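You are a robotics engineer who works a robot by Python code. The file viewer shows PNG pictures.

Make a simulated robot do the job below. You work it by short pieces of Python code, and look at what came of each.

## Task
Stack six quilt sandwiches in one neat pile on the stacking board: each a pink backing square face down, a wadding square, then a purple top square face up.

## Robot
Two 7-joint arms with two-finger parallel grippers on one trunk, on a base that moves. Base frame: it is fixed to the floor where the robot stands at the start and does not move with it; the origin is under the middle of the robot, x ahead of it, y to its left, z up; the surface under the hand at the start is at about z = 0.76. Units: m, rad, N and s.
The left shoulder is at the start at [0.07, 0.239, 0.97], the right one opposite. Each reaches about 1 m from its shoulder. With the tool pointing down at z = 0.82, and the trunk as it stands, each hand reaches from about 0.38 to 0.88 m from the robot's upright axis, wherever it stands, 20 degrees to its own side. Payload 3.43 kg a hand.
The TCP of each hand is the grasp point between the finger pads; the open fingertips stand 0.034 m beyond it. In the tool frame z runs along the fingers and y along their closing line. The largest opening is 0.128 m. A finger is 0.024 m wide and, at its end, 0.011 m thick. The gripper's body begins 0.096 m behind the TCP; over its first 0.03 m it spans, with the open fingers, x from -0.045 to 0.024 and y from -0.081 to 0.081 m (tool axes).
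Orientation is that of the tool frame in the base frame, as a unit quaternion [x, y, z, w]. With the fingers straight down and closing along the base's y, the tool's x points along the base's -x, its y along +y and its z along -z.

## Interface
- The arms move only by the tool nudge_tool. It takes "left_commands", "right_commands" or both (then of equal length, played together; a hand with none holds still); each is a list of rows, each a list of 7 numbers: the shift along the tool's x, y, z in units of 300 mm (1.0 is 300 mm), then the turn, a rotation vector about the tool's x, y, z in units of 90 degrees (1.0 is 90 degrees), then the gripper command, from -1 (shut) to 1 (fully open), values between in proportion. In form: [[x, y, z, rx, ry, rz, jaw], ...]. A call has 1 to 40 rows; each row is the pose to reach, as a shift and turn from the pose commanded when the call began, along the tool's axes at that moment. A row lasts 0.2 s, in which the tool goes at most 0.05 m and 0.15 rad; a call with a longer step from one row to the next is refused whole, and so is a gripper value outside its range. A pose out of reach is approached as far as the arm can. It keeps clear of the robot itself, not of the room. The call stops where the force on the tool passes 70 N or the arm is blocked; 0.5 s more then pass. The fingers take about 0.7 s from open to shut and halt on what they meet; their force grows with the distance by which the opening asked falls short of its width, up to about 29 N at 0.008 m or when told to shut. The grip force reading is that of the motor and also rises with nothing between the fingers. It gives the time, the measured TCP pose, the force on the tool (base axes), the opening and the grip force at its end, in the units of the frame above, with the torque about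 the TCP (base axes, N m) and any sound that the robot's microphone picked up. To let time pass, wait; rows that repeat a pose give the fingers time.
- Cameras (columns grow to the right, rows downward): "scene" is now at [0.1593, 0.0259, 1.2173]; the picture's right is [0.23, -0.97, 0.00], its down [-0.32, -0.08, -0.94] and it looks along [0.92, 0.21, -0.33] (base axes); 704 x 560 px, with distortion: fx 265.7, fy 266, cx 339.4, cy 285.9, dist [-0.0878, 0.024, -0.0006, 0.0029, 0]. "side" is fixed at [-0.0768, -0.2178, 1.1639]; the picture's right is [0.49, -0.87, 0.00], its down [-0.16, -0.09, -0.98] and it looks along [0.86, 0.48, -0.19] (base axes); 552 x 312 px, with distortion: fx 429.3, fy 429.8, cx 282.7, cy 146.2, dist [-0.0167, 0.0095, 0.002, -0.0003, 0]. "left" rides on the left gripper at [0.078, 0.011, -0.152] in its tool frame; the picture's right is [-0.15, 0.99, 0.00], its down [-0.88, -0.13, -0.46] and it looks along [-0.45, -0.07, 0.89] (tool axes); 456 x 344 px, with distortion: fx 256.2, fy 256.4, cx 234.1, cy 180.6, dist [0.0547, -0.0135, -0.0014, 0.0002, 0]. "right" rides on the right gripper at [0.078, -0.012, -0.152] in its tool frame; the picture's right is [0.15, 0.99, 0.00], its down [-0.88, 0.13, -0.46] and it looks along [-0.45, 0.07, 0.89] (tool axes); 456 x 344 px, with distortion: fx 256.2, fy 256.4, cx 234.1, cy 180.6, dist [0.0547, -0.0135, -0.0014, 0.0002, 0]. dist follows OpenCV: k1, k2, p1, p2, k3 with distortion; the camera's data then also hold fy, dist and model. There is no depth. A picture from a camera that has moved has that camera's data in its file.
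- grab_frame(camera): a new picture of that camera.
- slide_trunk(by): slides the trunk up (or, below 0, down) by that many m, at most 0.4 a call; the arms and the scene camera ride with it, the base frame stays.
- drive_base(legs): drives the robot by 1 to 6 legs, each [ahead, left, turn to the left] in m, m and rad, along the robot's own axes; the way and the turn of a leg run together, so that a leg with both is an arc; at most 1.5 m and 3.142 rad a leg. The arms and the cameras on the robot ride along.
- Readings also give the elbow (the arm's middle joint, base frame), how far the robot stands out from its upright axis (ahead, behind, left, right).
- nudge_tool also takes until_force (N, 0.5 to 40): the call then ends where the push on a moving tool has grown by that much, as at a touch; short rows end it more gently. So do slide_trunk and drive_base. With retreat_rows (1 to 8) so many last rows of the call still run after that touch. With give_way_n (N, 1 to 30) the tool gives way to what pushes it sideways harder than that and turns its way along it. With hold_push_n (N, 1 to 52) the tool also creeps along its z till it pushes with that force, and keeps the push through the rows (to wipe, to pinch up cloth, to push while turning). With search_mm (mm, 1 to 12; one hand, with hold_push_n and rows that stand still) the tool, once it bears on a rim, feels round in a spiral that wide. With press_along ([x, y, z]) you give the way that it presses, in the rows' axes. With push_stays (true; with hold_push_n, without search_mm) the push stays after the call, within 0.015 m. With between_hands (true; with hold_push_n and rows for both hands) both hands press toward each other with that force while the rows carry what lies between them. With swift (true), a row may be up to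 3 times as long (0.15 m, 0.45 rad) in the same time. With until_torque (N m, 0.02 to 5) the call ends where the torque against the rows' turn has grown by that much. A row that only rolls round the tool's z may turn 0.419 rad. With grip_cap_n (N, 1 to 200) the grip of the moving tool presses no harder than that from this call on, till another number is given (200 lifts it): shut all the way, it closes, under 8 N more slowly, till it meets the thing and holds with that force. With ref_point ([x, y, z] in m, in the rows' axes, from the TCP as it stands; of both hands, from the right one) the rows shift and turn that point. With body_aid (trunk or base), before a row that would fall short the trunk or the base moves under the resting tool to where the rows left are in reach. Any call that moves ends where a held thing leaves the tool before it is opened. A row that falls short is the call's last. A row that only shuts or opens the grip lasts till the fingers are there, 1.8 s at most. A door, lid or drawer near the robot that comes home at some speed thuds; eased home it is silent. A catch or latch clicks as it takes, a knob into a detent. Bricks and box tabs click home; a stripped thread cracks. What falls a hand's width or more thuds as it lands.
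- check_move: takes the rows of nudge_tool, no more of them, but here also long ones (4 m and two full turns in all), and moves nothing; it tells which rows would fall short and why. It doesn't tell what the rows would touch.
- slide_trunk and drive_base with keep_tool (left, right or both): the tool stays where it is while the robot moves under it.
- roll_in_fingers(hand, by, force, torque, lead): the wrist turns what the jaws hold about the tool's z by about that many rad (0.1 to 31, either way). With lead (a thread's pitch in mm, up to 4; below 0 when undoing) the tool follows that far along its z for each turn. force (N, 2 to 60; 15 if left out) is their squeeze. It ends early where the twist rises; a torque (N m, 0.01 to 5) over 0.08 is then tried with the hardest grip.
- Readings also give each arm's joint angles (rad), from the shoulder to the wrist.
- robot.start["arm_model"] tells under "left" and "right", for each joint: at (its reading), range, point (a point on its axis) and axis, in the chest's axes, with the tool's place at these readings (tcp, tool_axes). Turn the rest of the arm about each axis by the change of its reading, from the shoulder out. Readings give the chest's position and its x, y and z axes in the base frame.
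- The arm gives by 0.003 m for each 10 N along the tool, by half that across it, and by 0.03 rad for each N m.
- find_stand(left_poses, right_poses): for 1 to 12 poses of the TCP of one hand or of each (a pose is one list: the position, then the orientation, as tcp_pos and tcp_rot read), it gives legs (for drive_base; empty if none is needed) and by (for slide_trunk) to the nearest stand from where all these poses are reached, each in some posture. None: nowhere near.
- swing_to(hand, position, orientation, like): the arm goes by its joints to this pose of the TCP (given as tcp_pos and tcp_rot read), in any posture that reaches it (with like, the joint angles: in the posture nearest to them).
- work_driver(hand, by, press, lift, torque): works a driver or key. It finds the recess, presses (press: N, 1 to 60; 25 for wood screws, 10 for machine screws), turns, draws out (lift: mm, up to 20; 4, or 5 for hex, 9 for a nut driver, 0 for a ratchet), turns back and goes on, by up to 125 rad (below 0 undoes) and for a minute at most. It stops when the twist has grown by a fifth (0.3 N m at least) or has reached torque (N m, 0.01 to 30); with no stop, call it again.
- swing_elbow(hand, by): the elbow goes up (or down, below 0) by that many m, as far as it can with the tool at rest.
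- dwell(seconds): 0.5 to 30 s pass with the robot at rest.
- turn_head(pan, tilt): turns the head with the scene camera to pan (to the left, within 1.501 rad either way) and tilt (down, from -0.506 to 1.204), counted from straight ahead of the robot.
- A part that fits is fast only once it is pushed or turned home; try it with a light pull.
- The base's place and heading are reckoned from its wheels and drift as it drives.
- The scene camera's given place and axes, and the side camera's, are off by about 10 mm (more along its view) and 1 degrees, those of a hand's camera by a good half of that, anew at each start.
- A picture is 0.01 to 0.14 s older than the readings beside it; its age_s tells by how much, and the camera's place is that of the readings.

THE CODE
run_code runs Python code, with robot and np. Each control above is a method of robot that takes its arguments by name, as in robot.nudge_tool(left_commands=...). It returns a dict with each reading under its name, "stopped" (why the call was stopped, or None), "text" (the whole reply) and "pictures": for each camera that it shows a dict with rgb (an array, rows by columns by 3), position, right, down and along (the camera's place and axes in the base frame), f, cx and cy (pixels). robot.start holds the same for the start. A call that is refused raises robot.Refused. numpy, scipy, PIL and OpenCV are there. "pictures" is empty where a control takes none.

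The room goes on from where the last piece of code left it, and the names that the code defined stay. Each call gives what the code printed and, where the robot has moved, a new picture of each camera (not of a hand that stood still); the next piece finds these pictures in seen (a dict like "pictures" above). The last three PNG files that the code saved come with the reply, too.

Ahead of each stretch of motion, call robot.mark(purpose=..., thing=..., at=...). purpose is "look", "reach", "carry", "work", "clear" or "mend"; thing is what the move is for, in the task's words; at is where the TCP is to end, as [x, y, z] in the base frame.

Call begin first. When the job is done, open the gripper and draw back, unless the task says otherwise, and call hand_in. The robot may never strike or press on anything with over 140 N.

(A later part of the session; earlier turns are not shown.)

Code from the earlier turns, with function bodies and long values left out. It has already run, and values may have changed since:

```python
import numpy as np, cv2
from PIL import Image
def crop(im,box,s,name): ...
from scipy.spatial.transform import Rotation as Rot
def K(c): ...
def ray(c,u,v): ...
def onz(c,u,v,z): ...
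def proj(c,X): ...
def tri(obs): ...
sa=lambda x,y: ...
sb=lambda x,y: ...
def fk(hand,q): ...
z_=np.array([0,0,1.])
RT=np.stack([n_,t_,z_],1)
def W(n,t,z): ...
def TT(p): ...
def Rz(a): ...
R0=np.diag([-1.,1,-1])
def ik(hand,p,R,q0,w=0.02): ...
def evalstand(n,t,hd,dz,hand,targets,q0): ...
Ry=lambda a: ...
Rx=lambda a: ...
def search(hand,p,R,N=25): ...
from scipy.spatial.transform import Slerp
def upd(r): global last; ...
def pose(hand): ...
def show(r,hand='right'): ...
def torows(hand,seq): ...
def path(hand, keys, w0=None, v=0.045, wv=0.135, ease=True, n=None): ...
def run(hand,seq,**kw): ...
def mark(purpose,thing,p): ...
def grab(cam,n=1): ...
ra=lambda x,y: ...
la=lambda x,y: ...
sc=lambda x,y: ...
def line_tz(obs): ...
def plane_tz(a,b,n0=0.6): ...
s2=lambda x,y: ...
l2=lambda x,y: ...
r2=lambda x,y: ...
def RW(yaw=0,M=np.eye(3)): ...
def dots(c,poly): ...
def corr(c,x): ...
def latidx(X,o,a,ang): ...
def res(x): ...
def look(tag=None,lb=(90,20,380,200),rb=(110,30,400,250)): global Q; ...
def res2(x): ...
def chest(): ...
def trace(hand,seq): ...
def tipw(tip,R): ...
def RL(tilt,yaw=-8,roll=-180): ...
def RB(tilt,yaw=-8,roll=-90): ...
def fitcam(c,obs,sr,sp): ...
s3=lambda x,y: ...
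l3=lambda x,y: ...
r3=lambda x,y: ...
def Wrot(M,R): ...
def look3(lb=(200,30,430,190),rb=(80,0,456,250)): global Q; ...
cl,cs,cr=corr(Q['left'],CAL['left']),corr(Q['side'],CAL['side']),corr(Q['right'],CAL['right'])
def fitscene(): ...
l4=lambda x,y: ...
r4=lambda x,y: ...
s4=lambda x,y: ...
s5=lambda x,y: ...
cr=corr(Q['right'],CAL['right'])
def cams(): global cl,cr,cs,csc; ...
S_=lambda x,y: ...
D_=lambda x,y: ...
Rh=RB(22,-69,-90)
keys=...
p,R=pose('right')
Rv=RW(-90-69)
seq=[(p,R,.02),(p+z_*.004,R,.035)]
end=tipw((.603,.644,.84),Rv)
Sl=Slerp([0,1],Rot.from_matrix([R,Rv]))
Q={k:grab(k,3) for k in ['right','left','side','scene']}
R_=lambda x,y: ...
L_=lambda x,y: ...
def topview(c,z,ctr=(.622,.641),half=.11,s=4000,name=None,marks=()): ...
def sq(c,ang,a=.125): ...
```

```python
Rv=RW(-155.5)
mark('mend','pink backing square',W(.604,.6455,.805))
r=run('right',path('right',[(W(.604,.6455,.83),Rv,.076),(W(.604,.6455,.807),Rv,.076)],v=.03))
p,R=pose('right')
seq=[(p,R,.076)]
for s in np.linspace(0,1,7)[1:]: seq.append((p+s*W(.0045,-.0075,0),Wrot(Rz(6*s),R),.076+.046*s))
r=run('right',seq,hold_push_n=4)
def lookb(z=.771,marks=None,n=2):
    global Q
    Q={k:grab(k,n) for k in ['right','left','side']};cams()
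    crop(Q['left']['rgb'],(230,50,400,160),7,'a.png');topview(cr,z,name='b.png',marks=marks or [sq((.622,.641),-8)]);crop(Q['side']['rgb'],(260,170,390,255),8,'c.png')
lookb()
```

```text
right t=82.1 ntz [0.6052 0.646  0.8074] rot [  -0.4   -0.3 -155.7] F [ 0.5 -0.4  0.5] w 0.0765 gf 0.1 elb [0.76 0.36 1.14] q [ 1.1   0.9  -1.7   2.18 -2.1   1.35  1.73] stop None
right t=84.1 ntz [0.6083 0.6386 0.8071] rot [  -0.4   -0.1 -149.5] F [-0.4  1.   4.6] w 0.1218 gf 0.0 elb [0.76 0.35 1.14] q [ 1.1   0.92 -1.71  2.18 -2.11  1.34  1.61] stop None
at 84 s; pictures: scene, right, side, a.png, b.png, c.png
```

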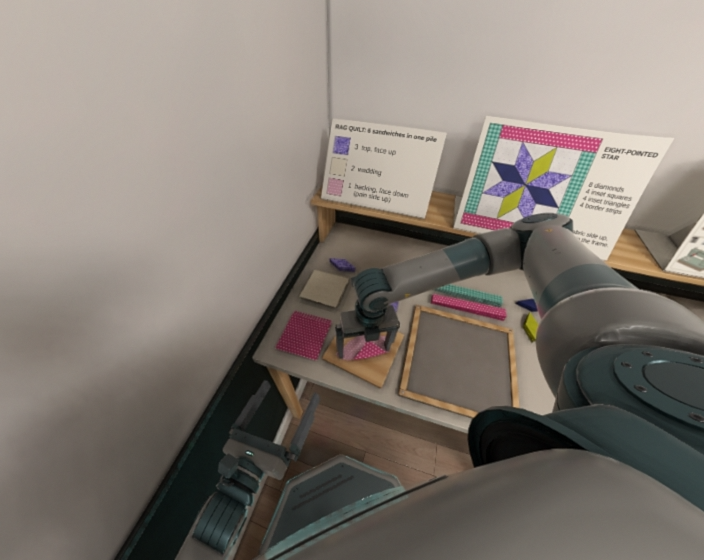

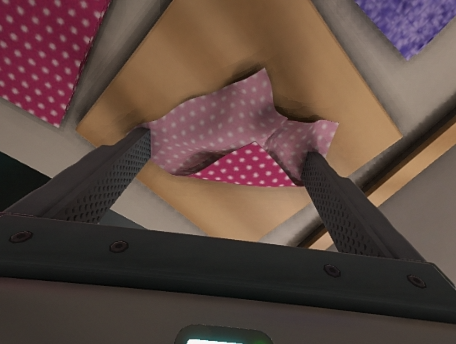

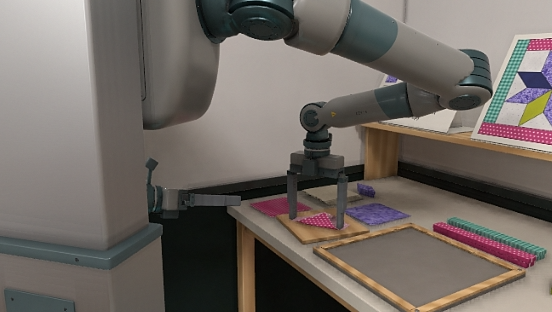

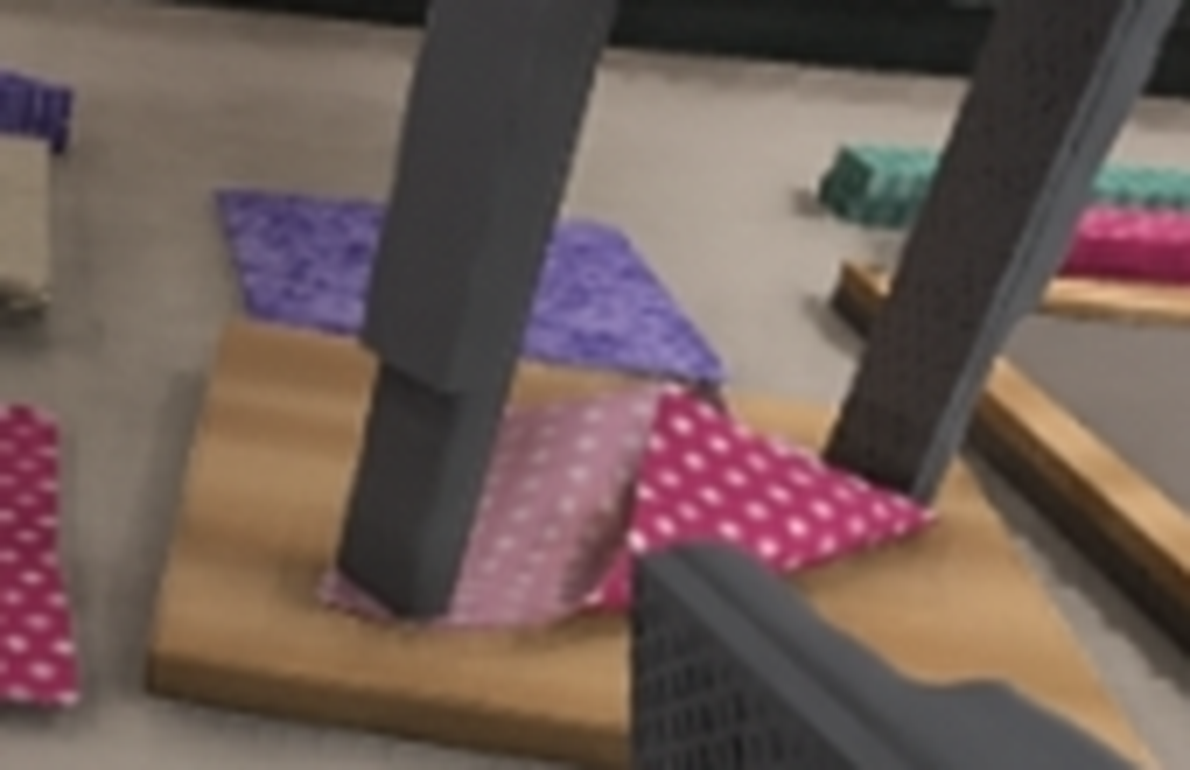

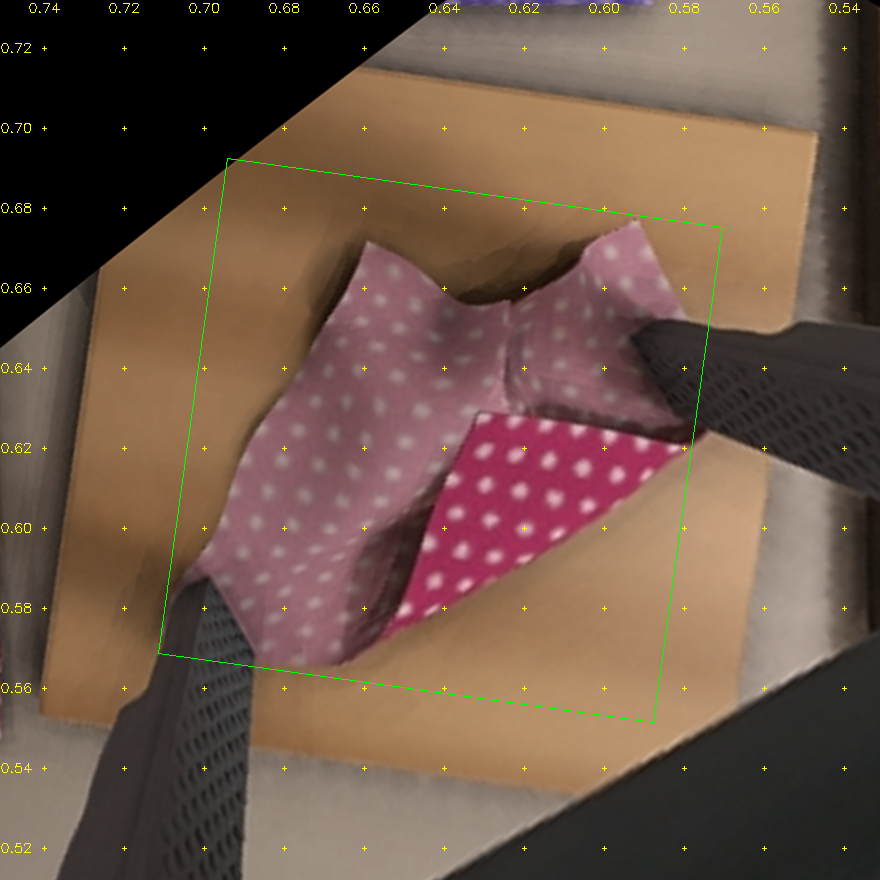

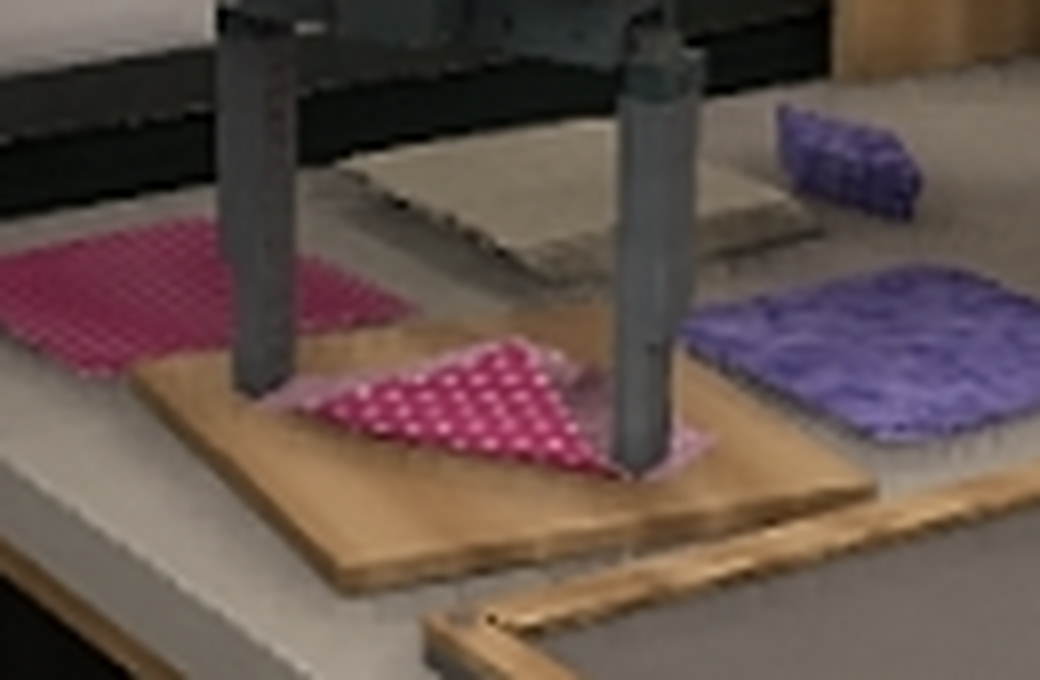

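```python
p,R=pose('right')
Rv=RW(-178)
mark('mend','pink backing square',W(.65,.628,.85))
r=run('right',path('right',[(p+z_*.02,R,.122),(W(.645,.63,.85),Rv,.05)],v=.03))
lookb()
```

```text
right t=85.9 ntz [0.6459 0.6313 0.8499] rot [  -0.2   -0.  -177.7] F [ 0.2  0.5 -0.3] w 0.0505 gf 0.1 elb [0.76 0.32 1.16] q [ 1.14  1.   -1.61  2.19 -2.    1.39  1.99] stop None
at 86 s; pictures: scene, right, side, a.png, b.png, c.png
```

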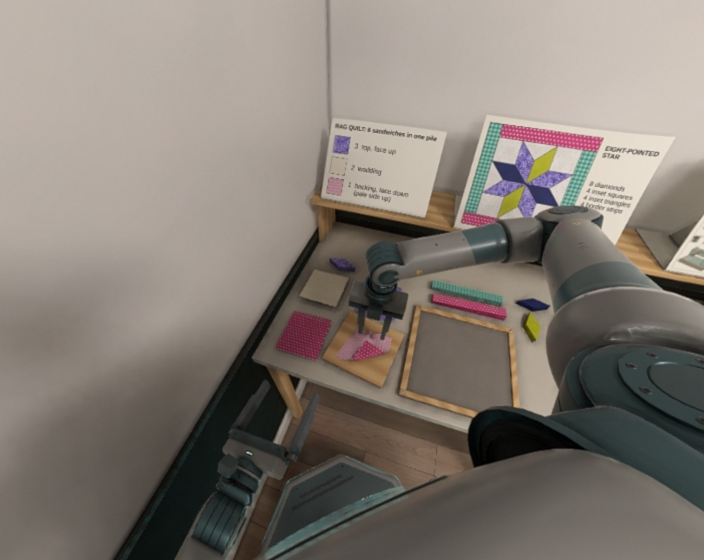

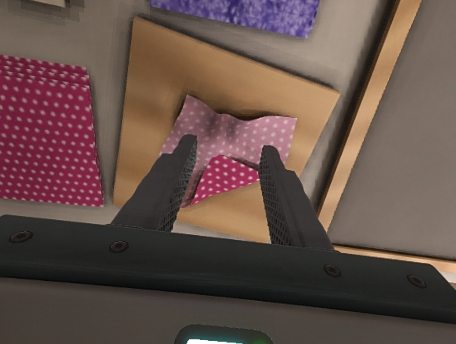

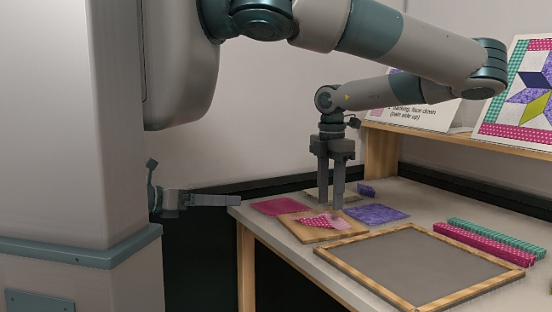

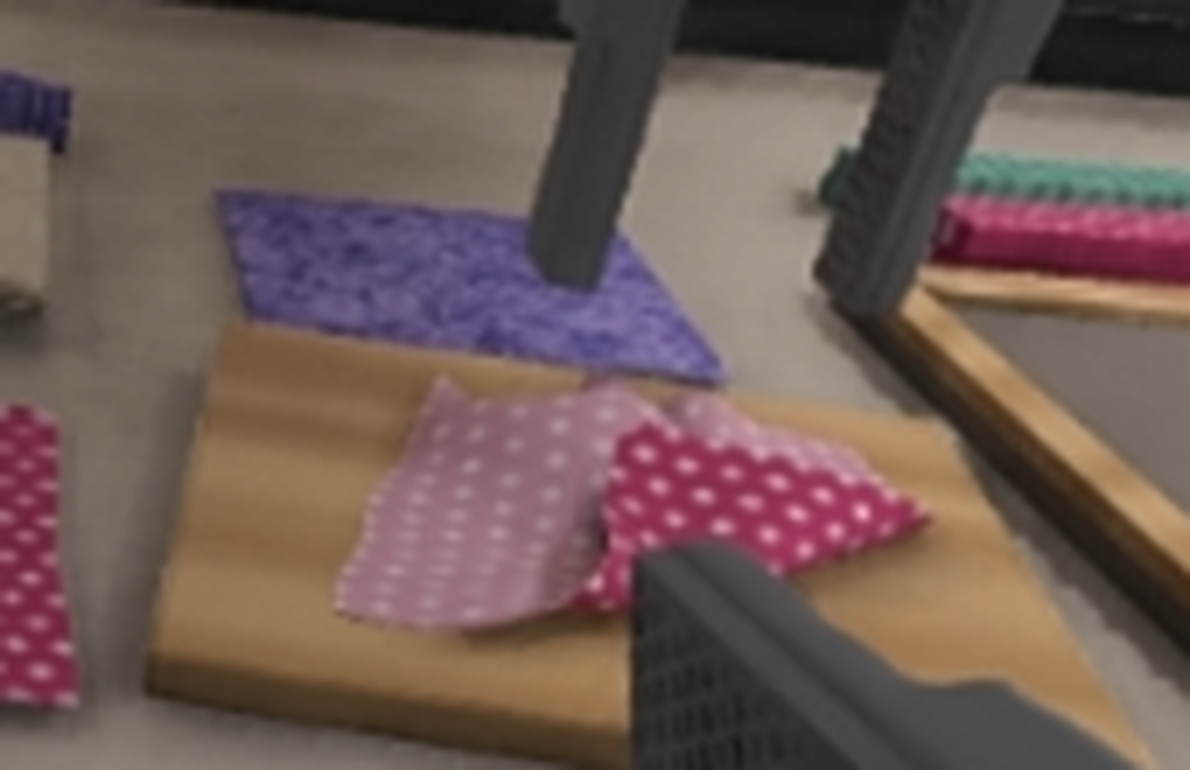

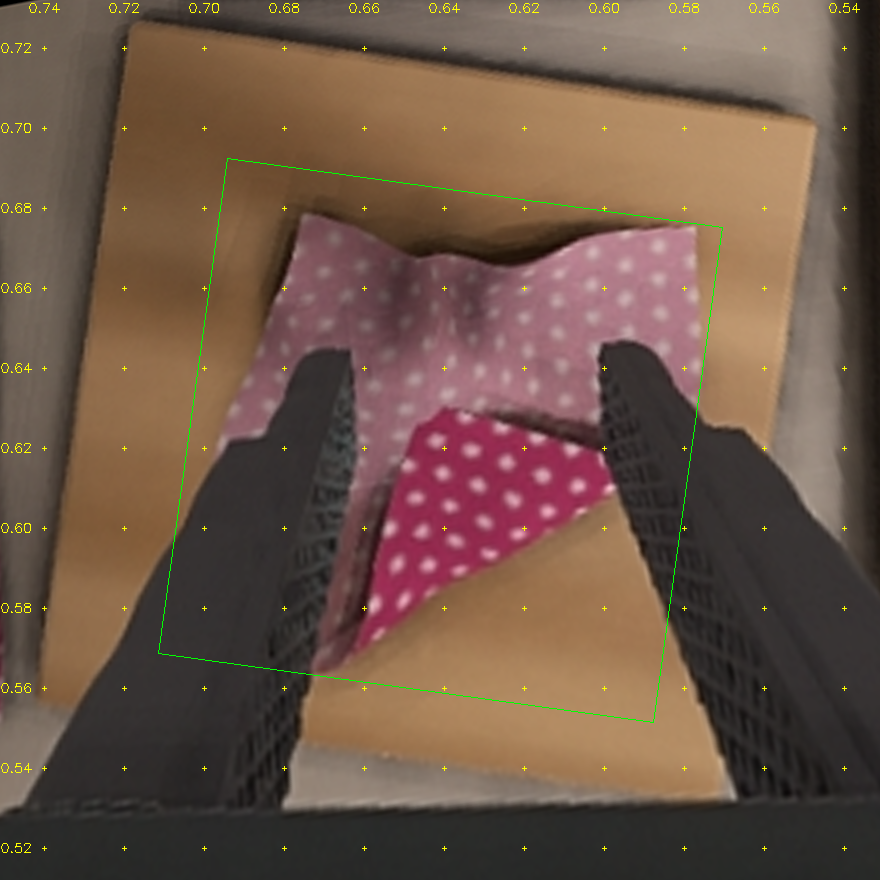

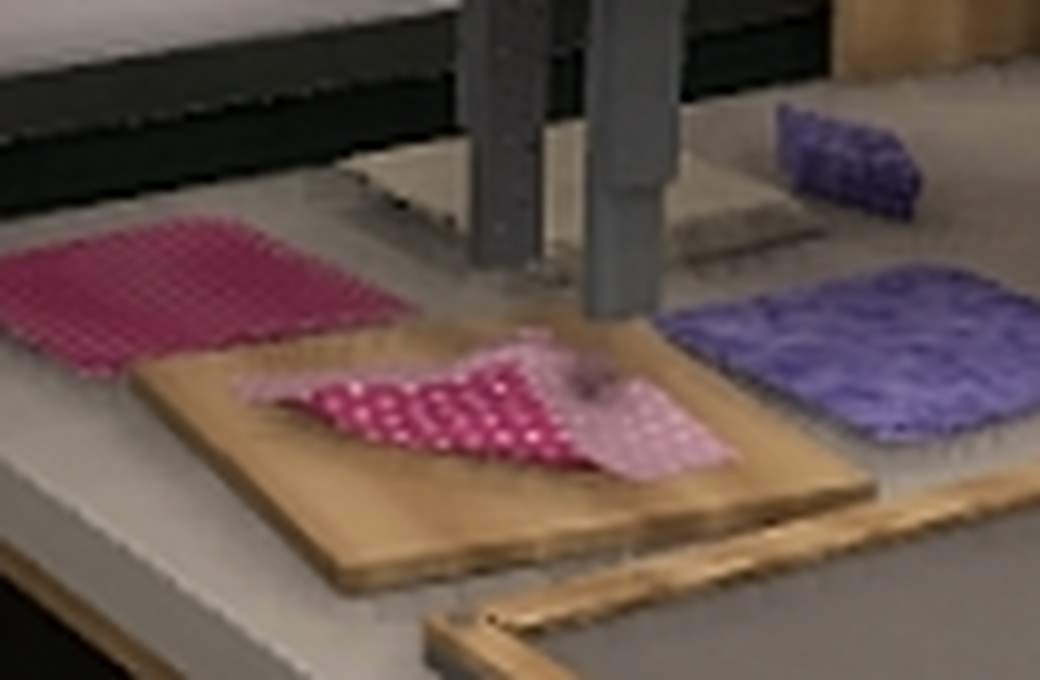

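```python
Rv=RW(-55);u=np.array([np.cos(np.radians(35)),np.sin(np.radians(35)),0])
f1=np.array([.617,.635,0]);f2=f1+u*.05;m=(f1+f2)/2
mark('mend','pink backing square',W(m[0],m[1],.807))
r=run('right',path('right',[(W(m[0],m[1],.835),RW(-75),.039),(W(m[0],m[1],.808),Rv,.039)]))
p,R=pose('right')
seq=[(p,R,.039)]
for s in np.linspace(0,1,11)[1:]: seq.append((p-s*.033*(RT@u),R,.039+.087*s))
r=run('right',seq,hold_push_n=3)
lookb()
```

```text
right t=89.9 ntz [0.6373 0.6482 0.8079] rot [  0.    0.  -55.1] F [-0.5 -0.1  3.1] w 0.0387 gf 0.1 elb [0.77 0.37 1.18] q [ 1.27  0.91 -1.88  2.12 -2.04  1.22 -0.06] stop None
right t=92.7 ntz [0.6099 0.6302 0.8081] rot [ -0.1  -0.1 -55.2] F [1.  0.4 2.4] w 0.1263 gf 0.1 elb [0.77 0.36 1.17] q [ 1.24  0.92 -1.89  2.2  -2.1   1.25  0.02] stop None
at 93 s; pictures: scene, right, side, a.png, b.png, c.png
```

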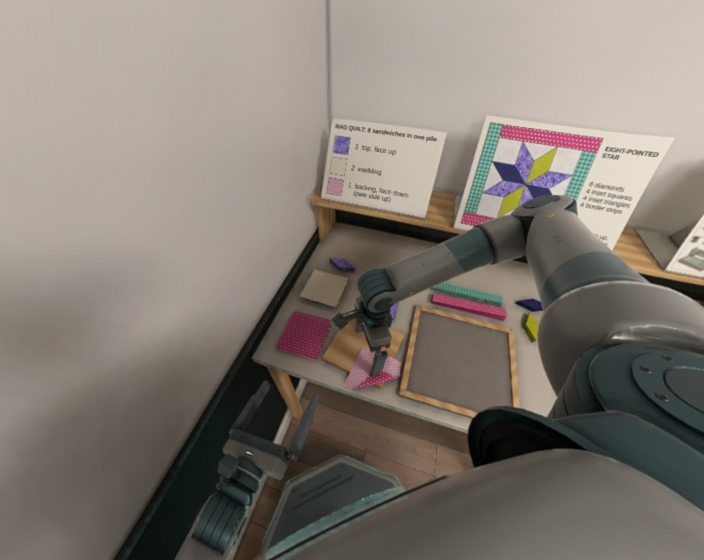

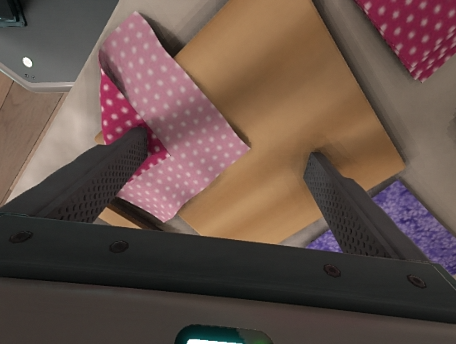

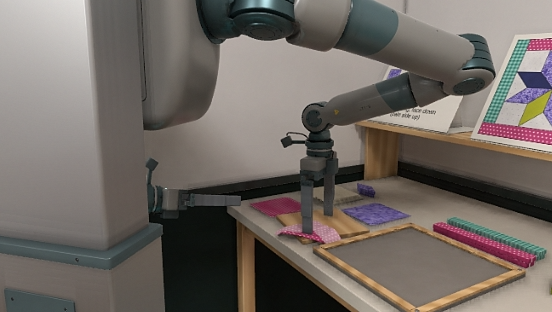

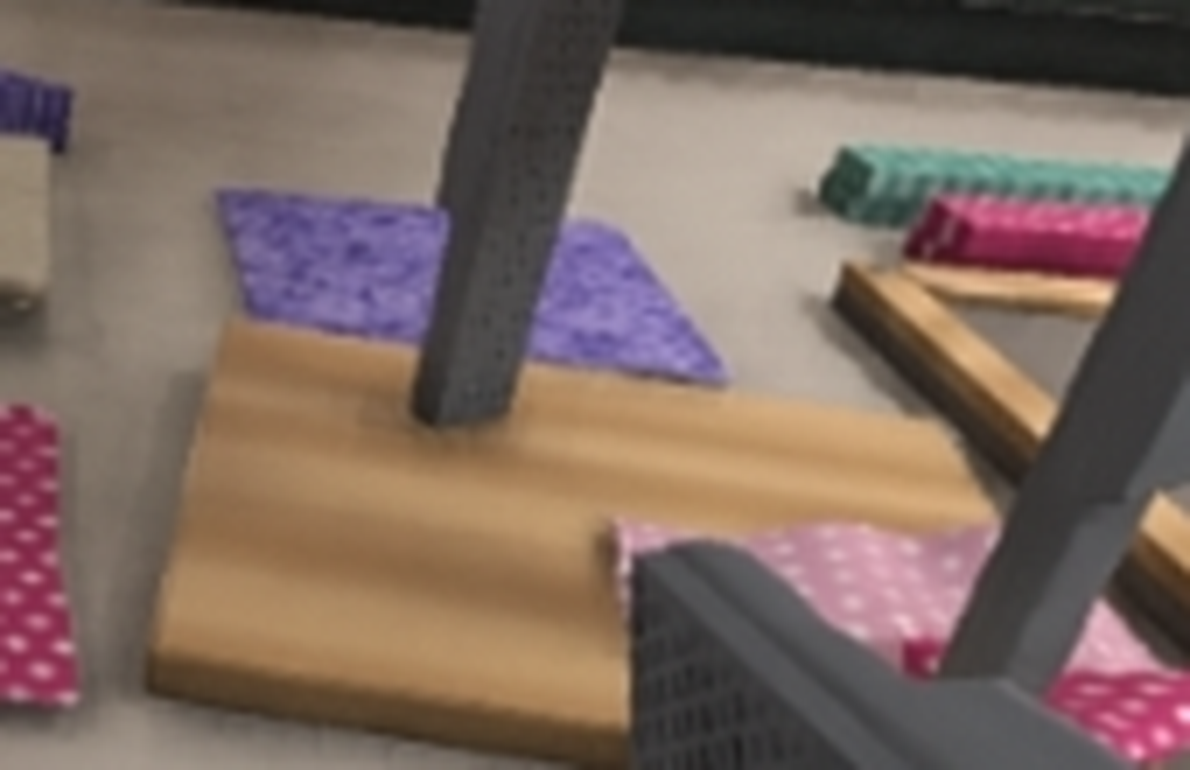

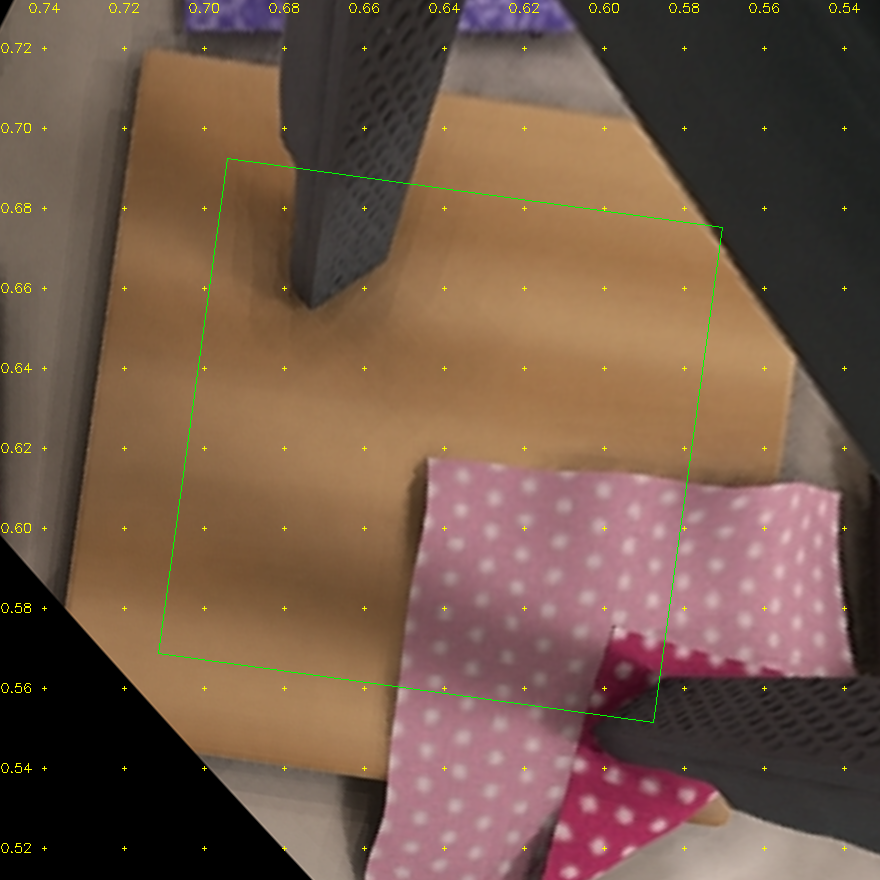

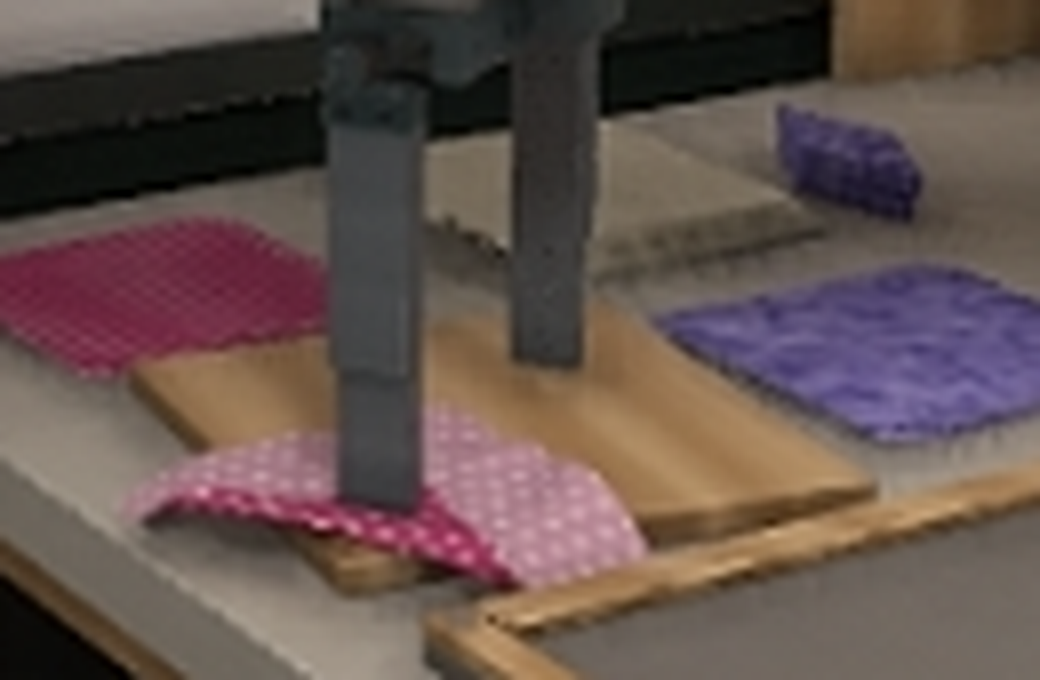

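```python
p,R=pose('right')
dw=.096-.126;dd=W(.075,.050,0)+(RT@u)*dw/2
mark('mend','pink backing square',p+dd)
seq=[(p+s*dd,R,.126+dw*s) for s in (.08,.2,.35,.5,.65,.8,.92,1)]
r=run('right',seq,hold_push_n=2)
lookb()
```

```text
right t=94.8 ntz [0.6725 0.6691 0.8081] rot [ -0.3  -0.2 -55.1] F [-0.3  0.4 -0.2] w 0.0956 gf 0.2 elb [0.77 0.37 1.18] q [ 1.28  0.89 -1.84  2.   -1.96  1.21 -0.18] stop None
at 95 s; pictures: scene, right, side, a.png, b.png, c.png
```

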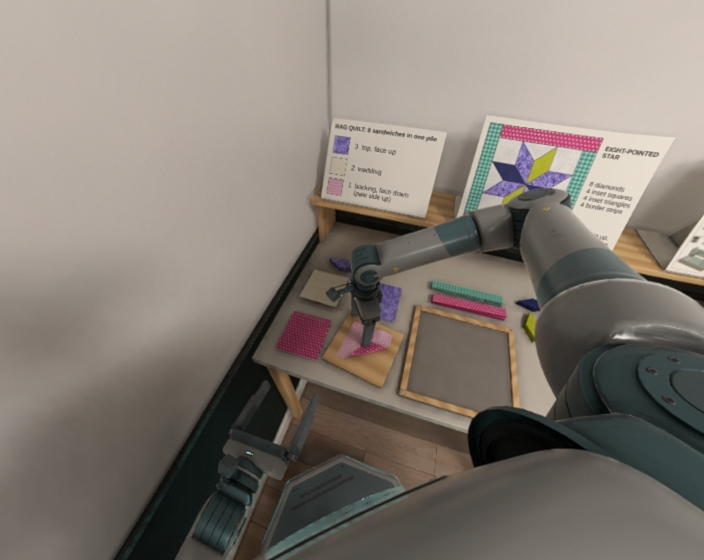

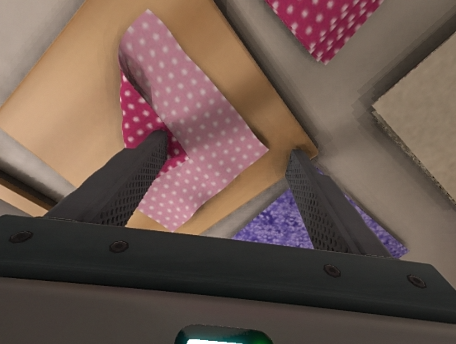

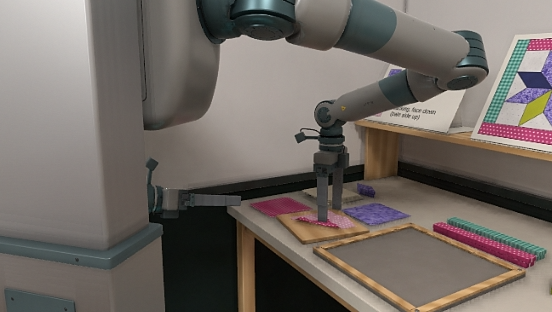

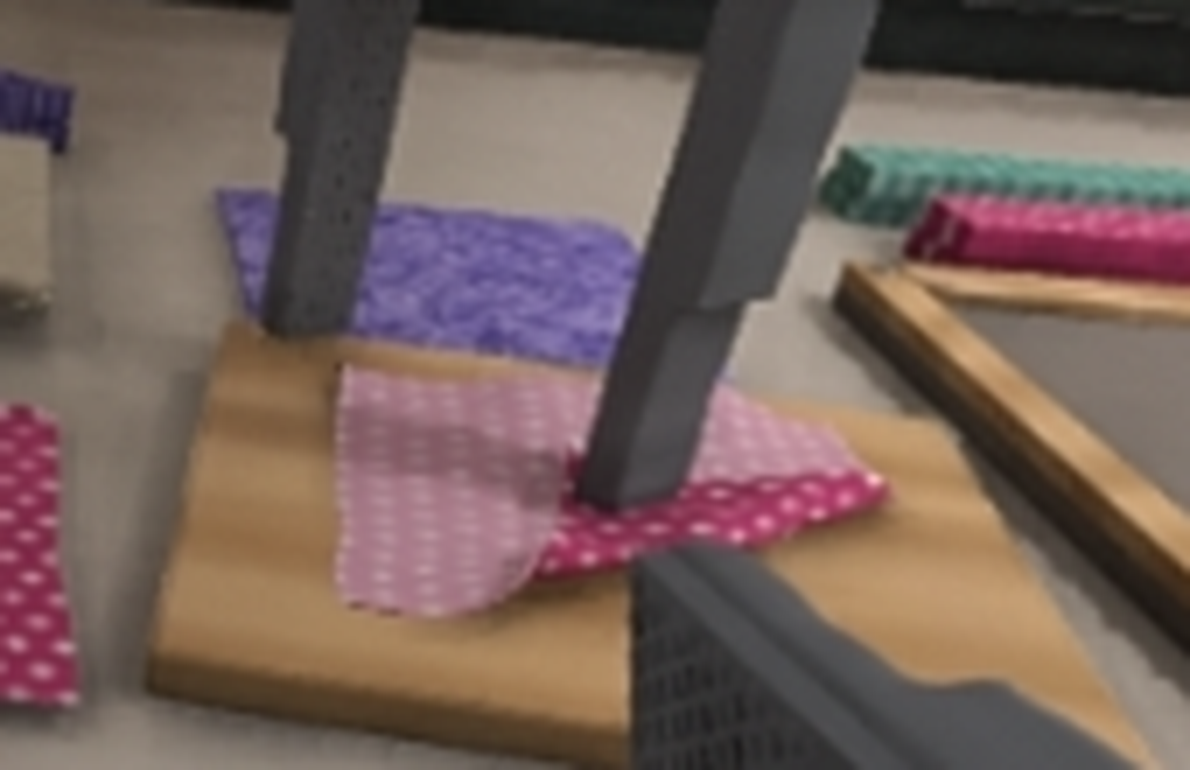

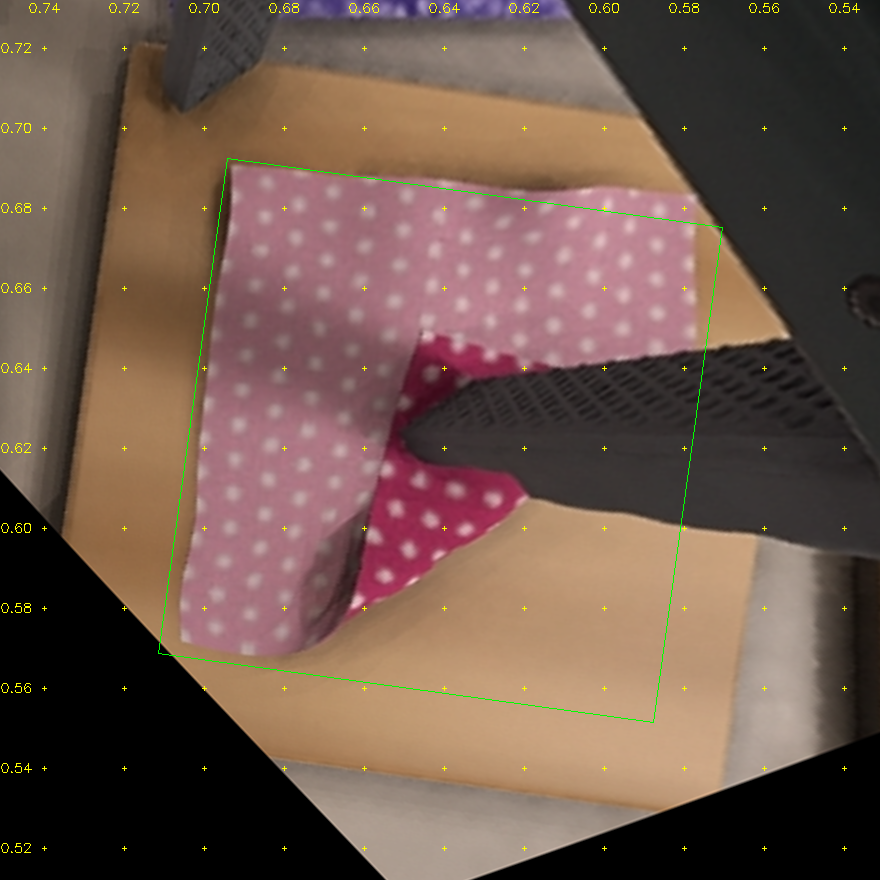

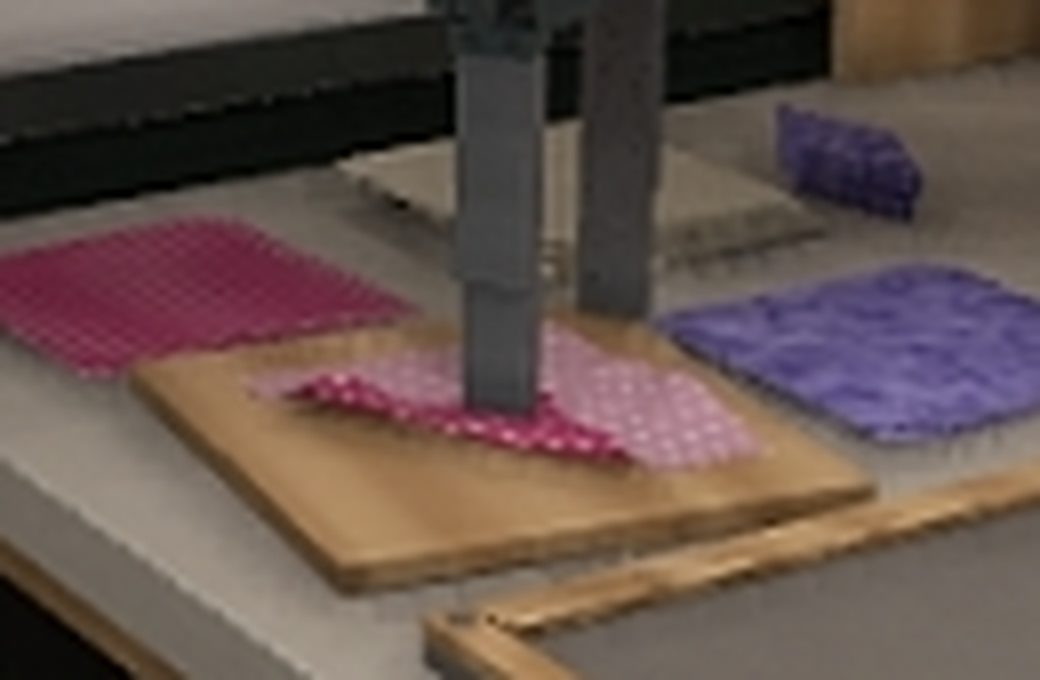

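```python
p,R=pose('right')
tgt=W(.672,.675,.812)
mark('mend','pink backing square',tgt)
r=run('right',path('right',[(p+z_*.022,R,.094),(W(.672,.672,.832),R,.03),(tgt,R,.003)],v=.015))
lookb()
```

```text
right t=96.4 ntz [0.6716 0.6767 0.8109] rot [ -0.2  -0.2 -55.6] F [-1.   0.2  0.5] w 0.0031 gf 0.0 elb [0.77 0.38 1.17] q [ 1.27  0.88 -1.83  1.99 -1.96  1.22 -0.17] stop None
at 96 s; pictures: scene, right, side, a.png, b.png, c.png
```

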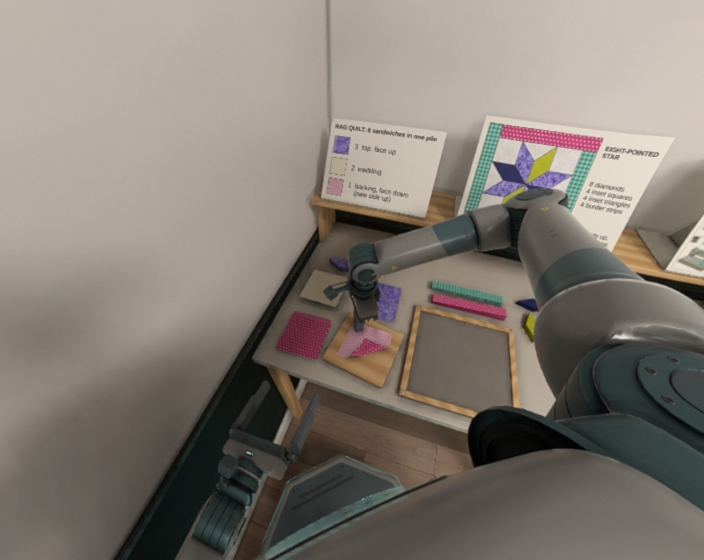

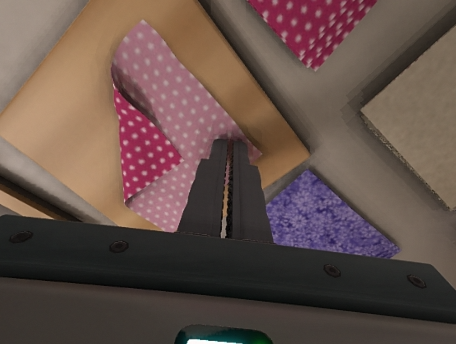

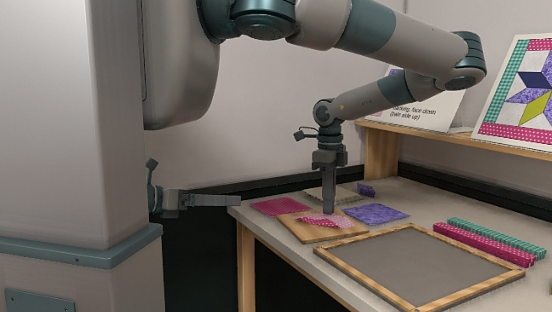

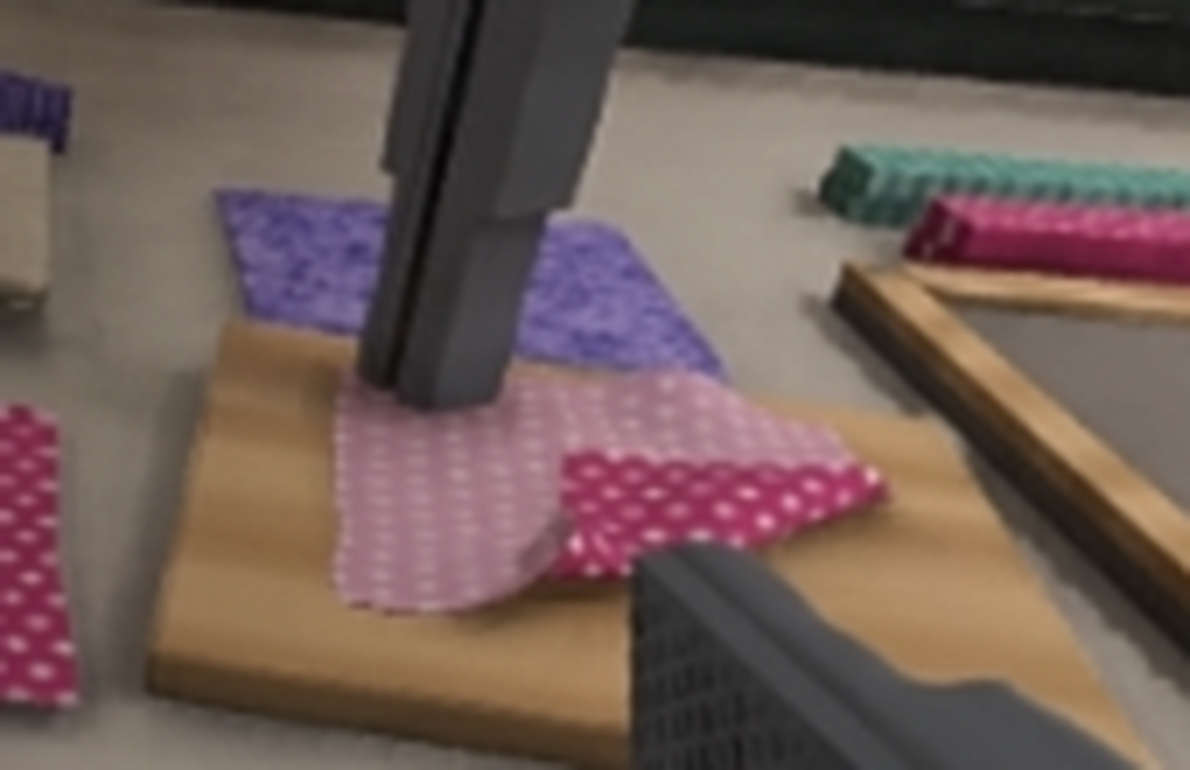

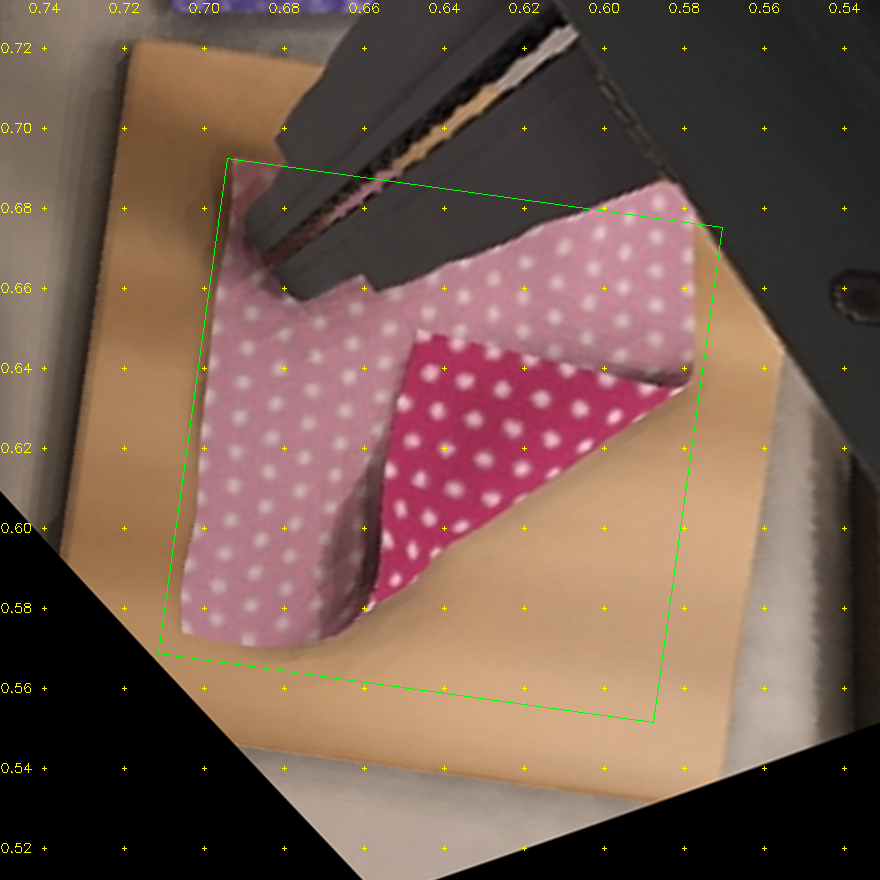

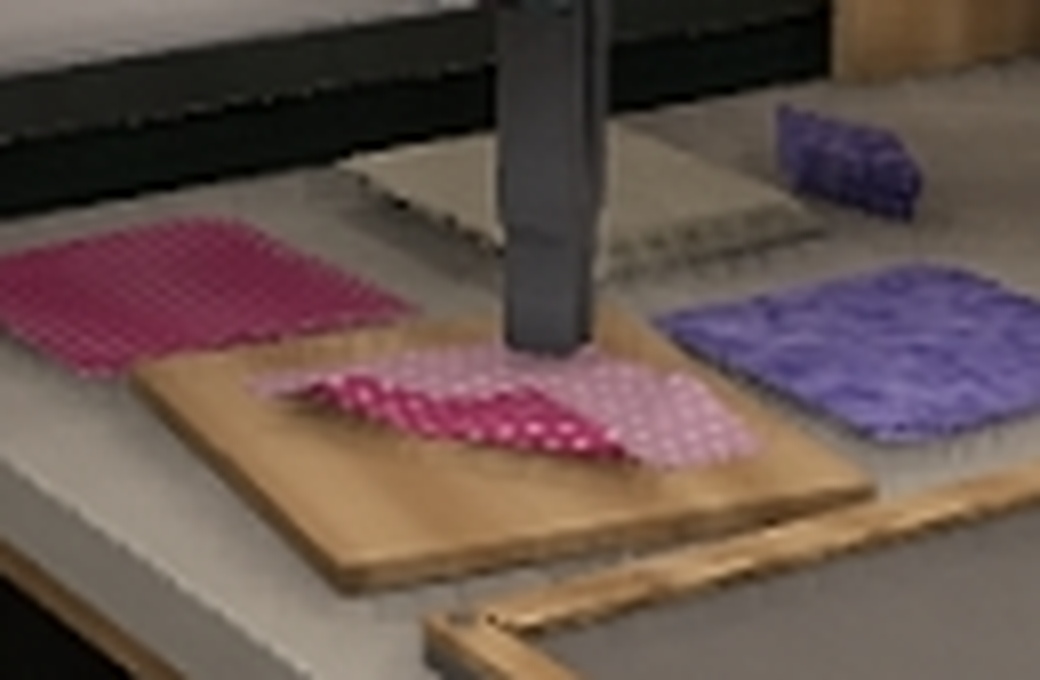

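```python
p,R=pose('right')
mark('mend','pink backing square',p-z_*.004)
r=run('right',[(p-z_*.003,R,.003)]*2,hold_push_n=5,push_stays=True)
def RLf(pitch,yaw=0,roll=180): return RT@Rz(yaw)@Ry(-(90-pitch))@R0@Rz(roll)
Rl1=RLf(33,0,178)
keys=[(tipw((.55,.70,.83),RLf(22,0,172)),RLf(22,0,172),.03),(tipw((.637,.636,.792),Rl1),Rl1,.003)]
seq=path('left',keys);trace('left',seq);print(robot.check_move(left_commands=torows('left',seq))['text'])
```

```text
right t=97.2 ntz [0.6729 0.6772 0.8071] rot [ -0.1  -0.1 -55.6] F [-1.1 -2.   7.1] w 0.0031 gf 0.0 elb [0.77 0.38 1.18] q [ 1.26  0.88 -1.83  1.98 -1.97  1.22 -0.17] stop None
0 0.0 [-0.27  0.4  -0.77  2.17 -0.11 -0.35 -2.7 ] elb [-0.15  0.77  0.88] wr [0.19 0.76 0.89]
3 0.0 [-0.08  0.11 -0.92  2.08 -0.17 -0.79 -2.83] elb [-0.01  0.74  0.84] wr [0.31 0.69 0.93]
6 0.0 [ 0.03 -0.12 -0.99  1.82 -0.24 -0.96 -2.89] elb [0.09 0.7  0.85] wr [0.41 0.64 0.94]
every row is in reach
at 97 s; pictures: scene, right, side
```

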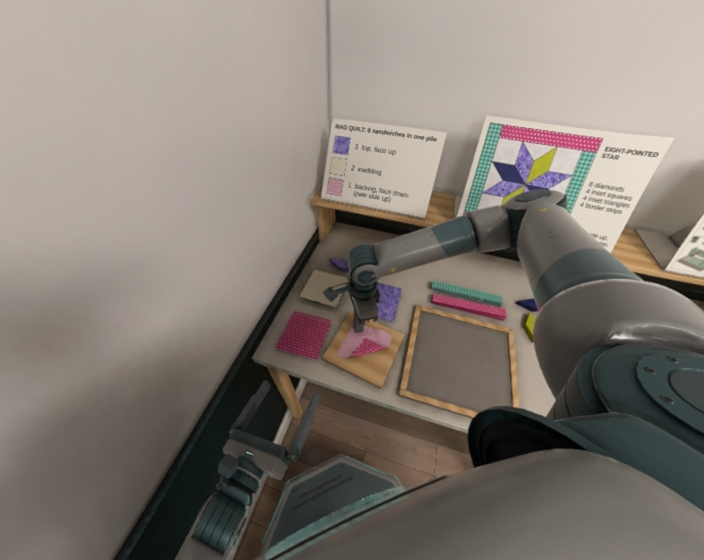

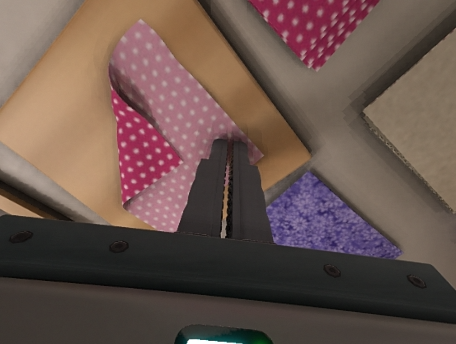

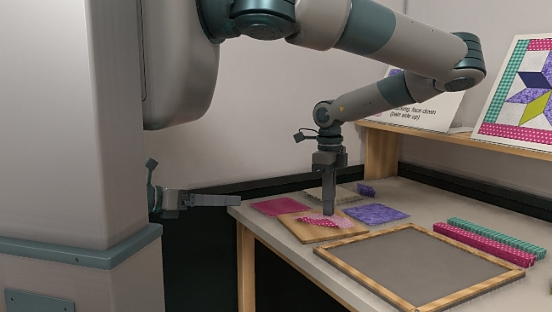

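```python
mark('mend','pink backing square',keys[-1][0])
r=run('left',seq);show(r,'right')
lookb()
```

```text
left t=99.6 ntz [0.6088 0.6365 0.8095] rot [  85.1   -1.4 -156.7] F [-0.5 -0.5 -0.1] w 0.003 gf 0.1 elb [0.11 0.77 0.86] q [ 0.2  -0.03 -1.18  1.82 -0.26 -1.02 -2.6 ] stop None
right t=99.6 ntz [0.6733 0.6775 0.8071] rot [ -0.1  -0.1 -55.6] F [-0.8 -0.8  4. ] w 0.0031 gf 0.3 elb [0.77 0.38 1.18] q [ 1.26  0.88 -1.83  1.99 -1.97  1.22 -0.17] stop None
at 100 s; pictures: scene, left, side, a.png, b.png, c.png
```

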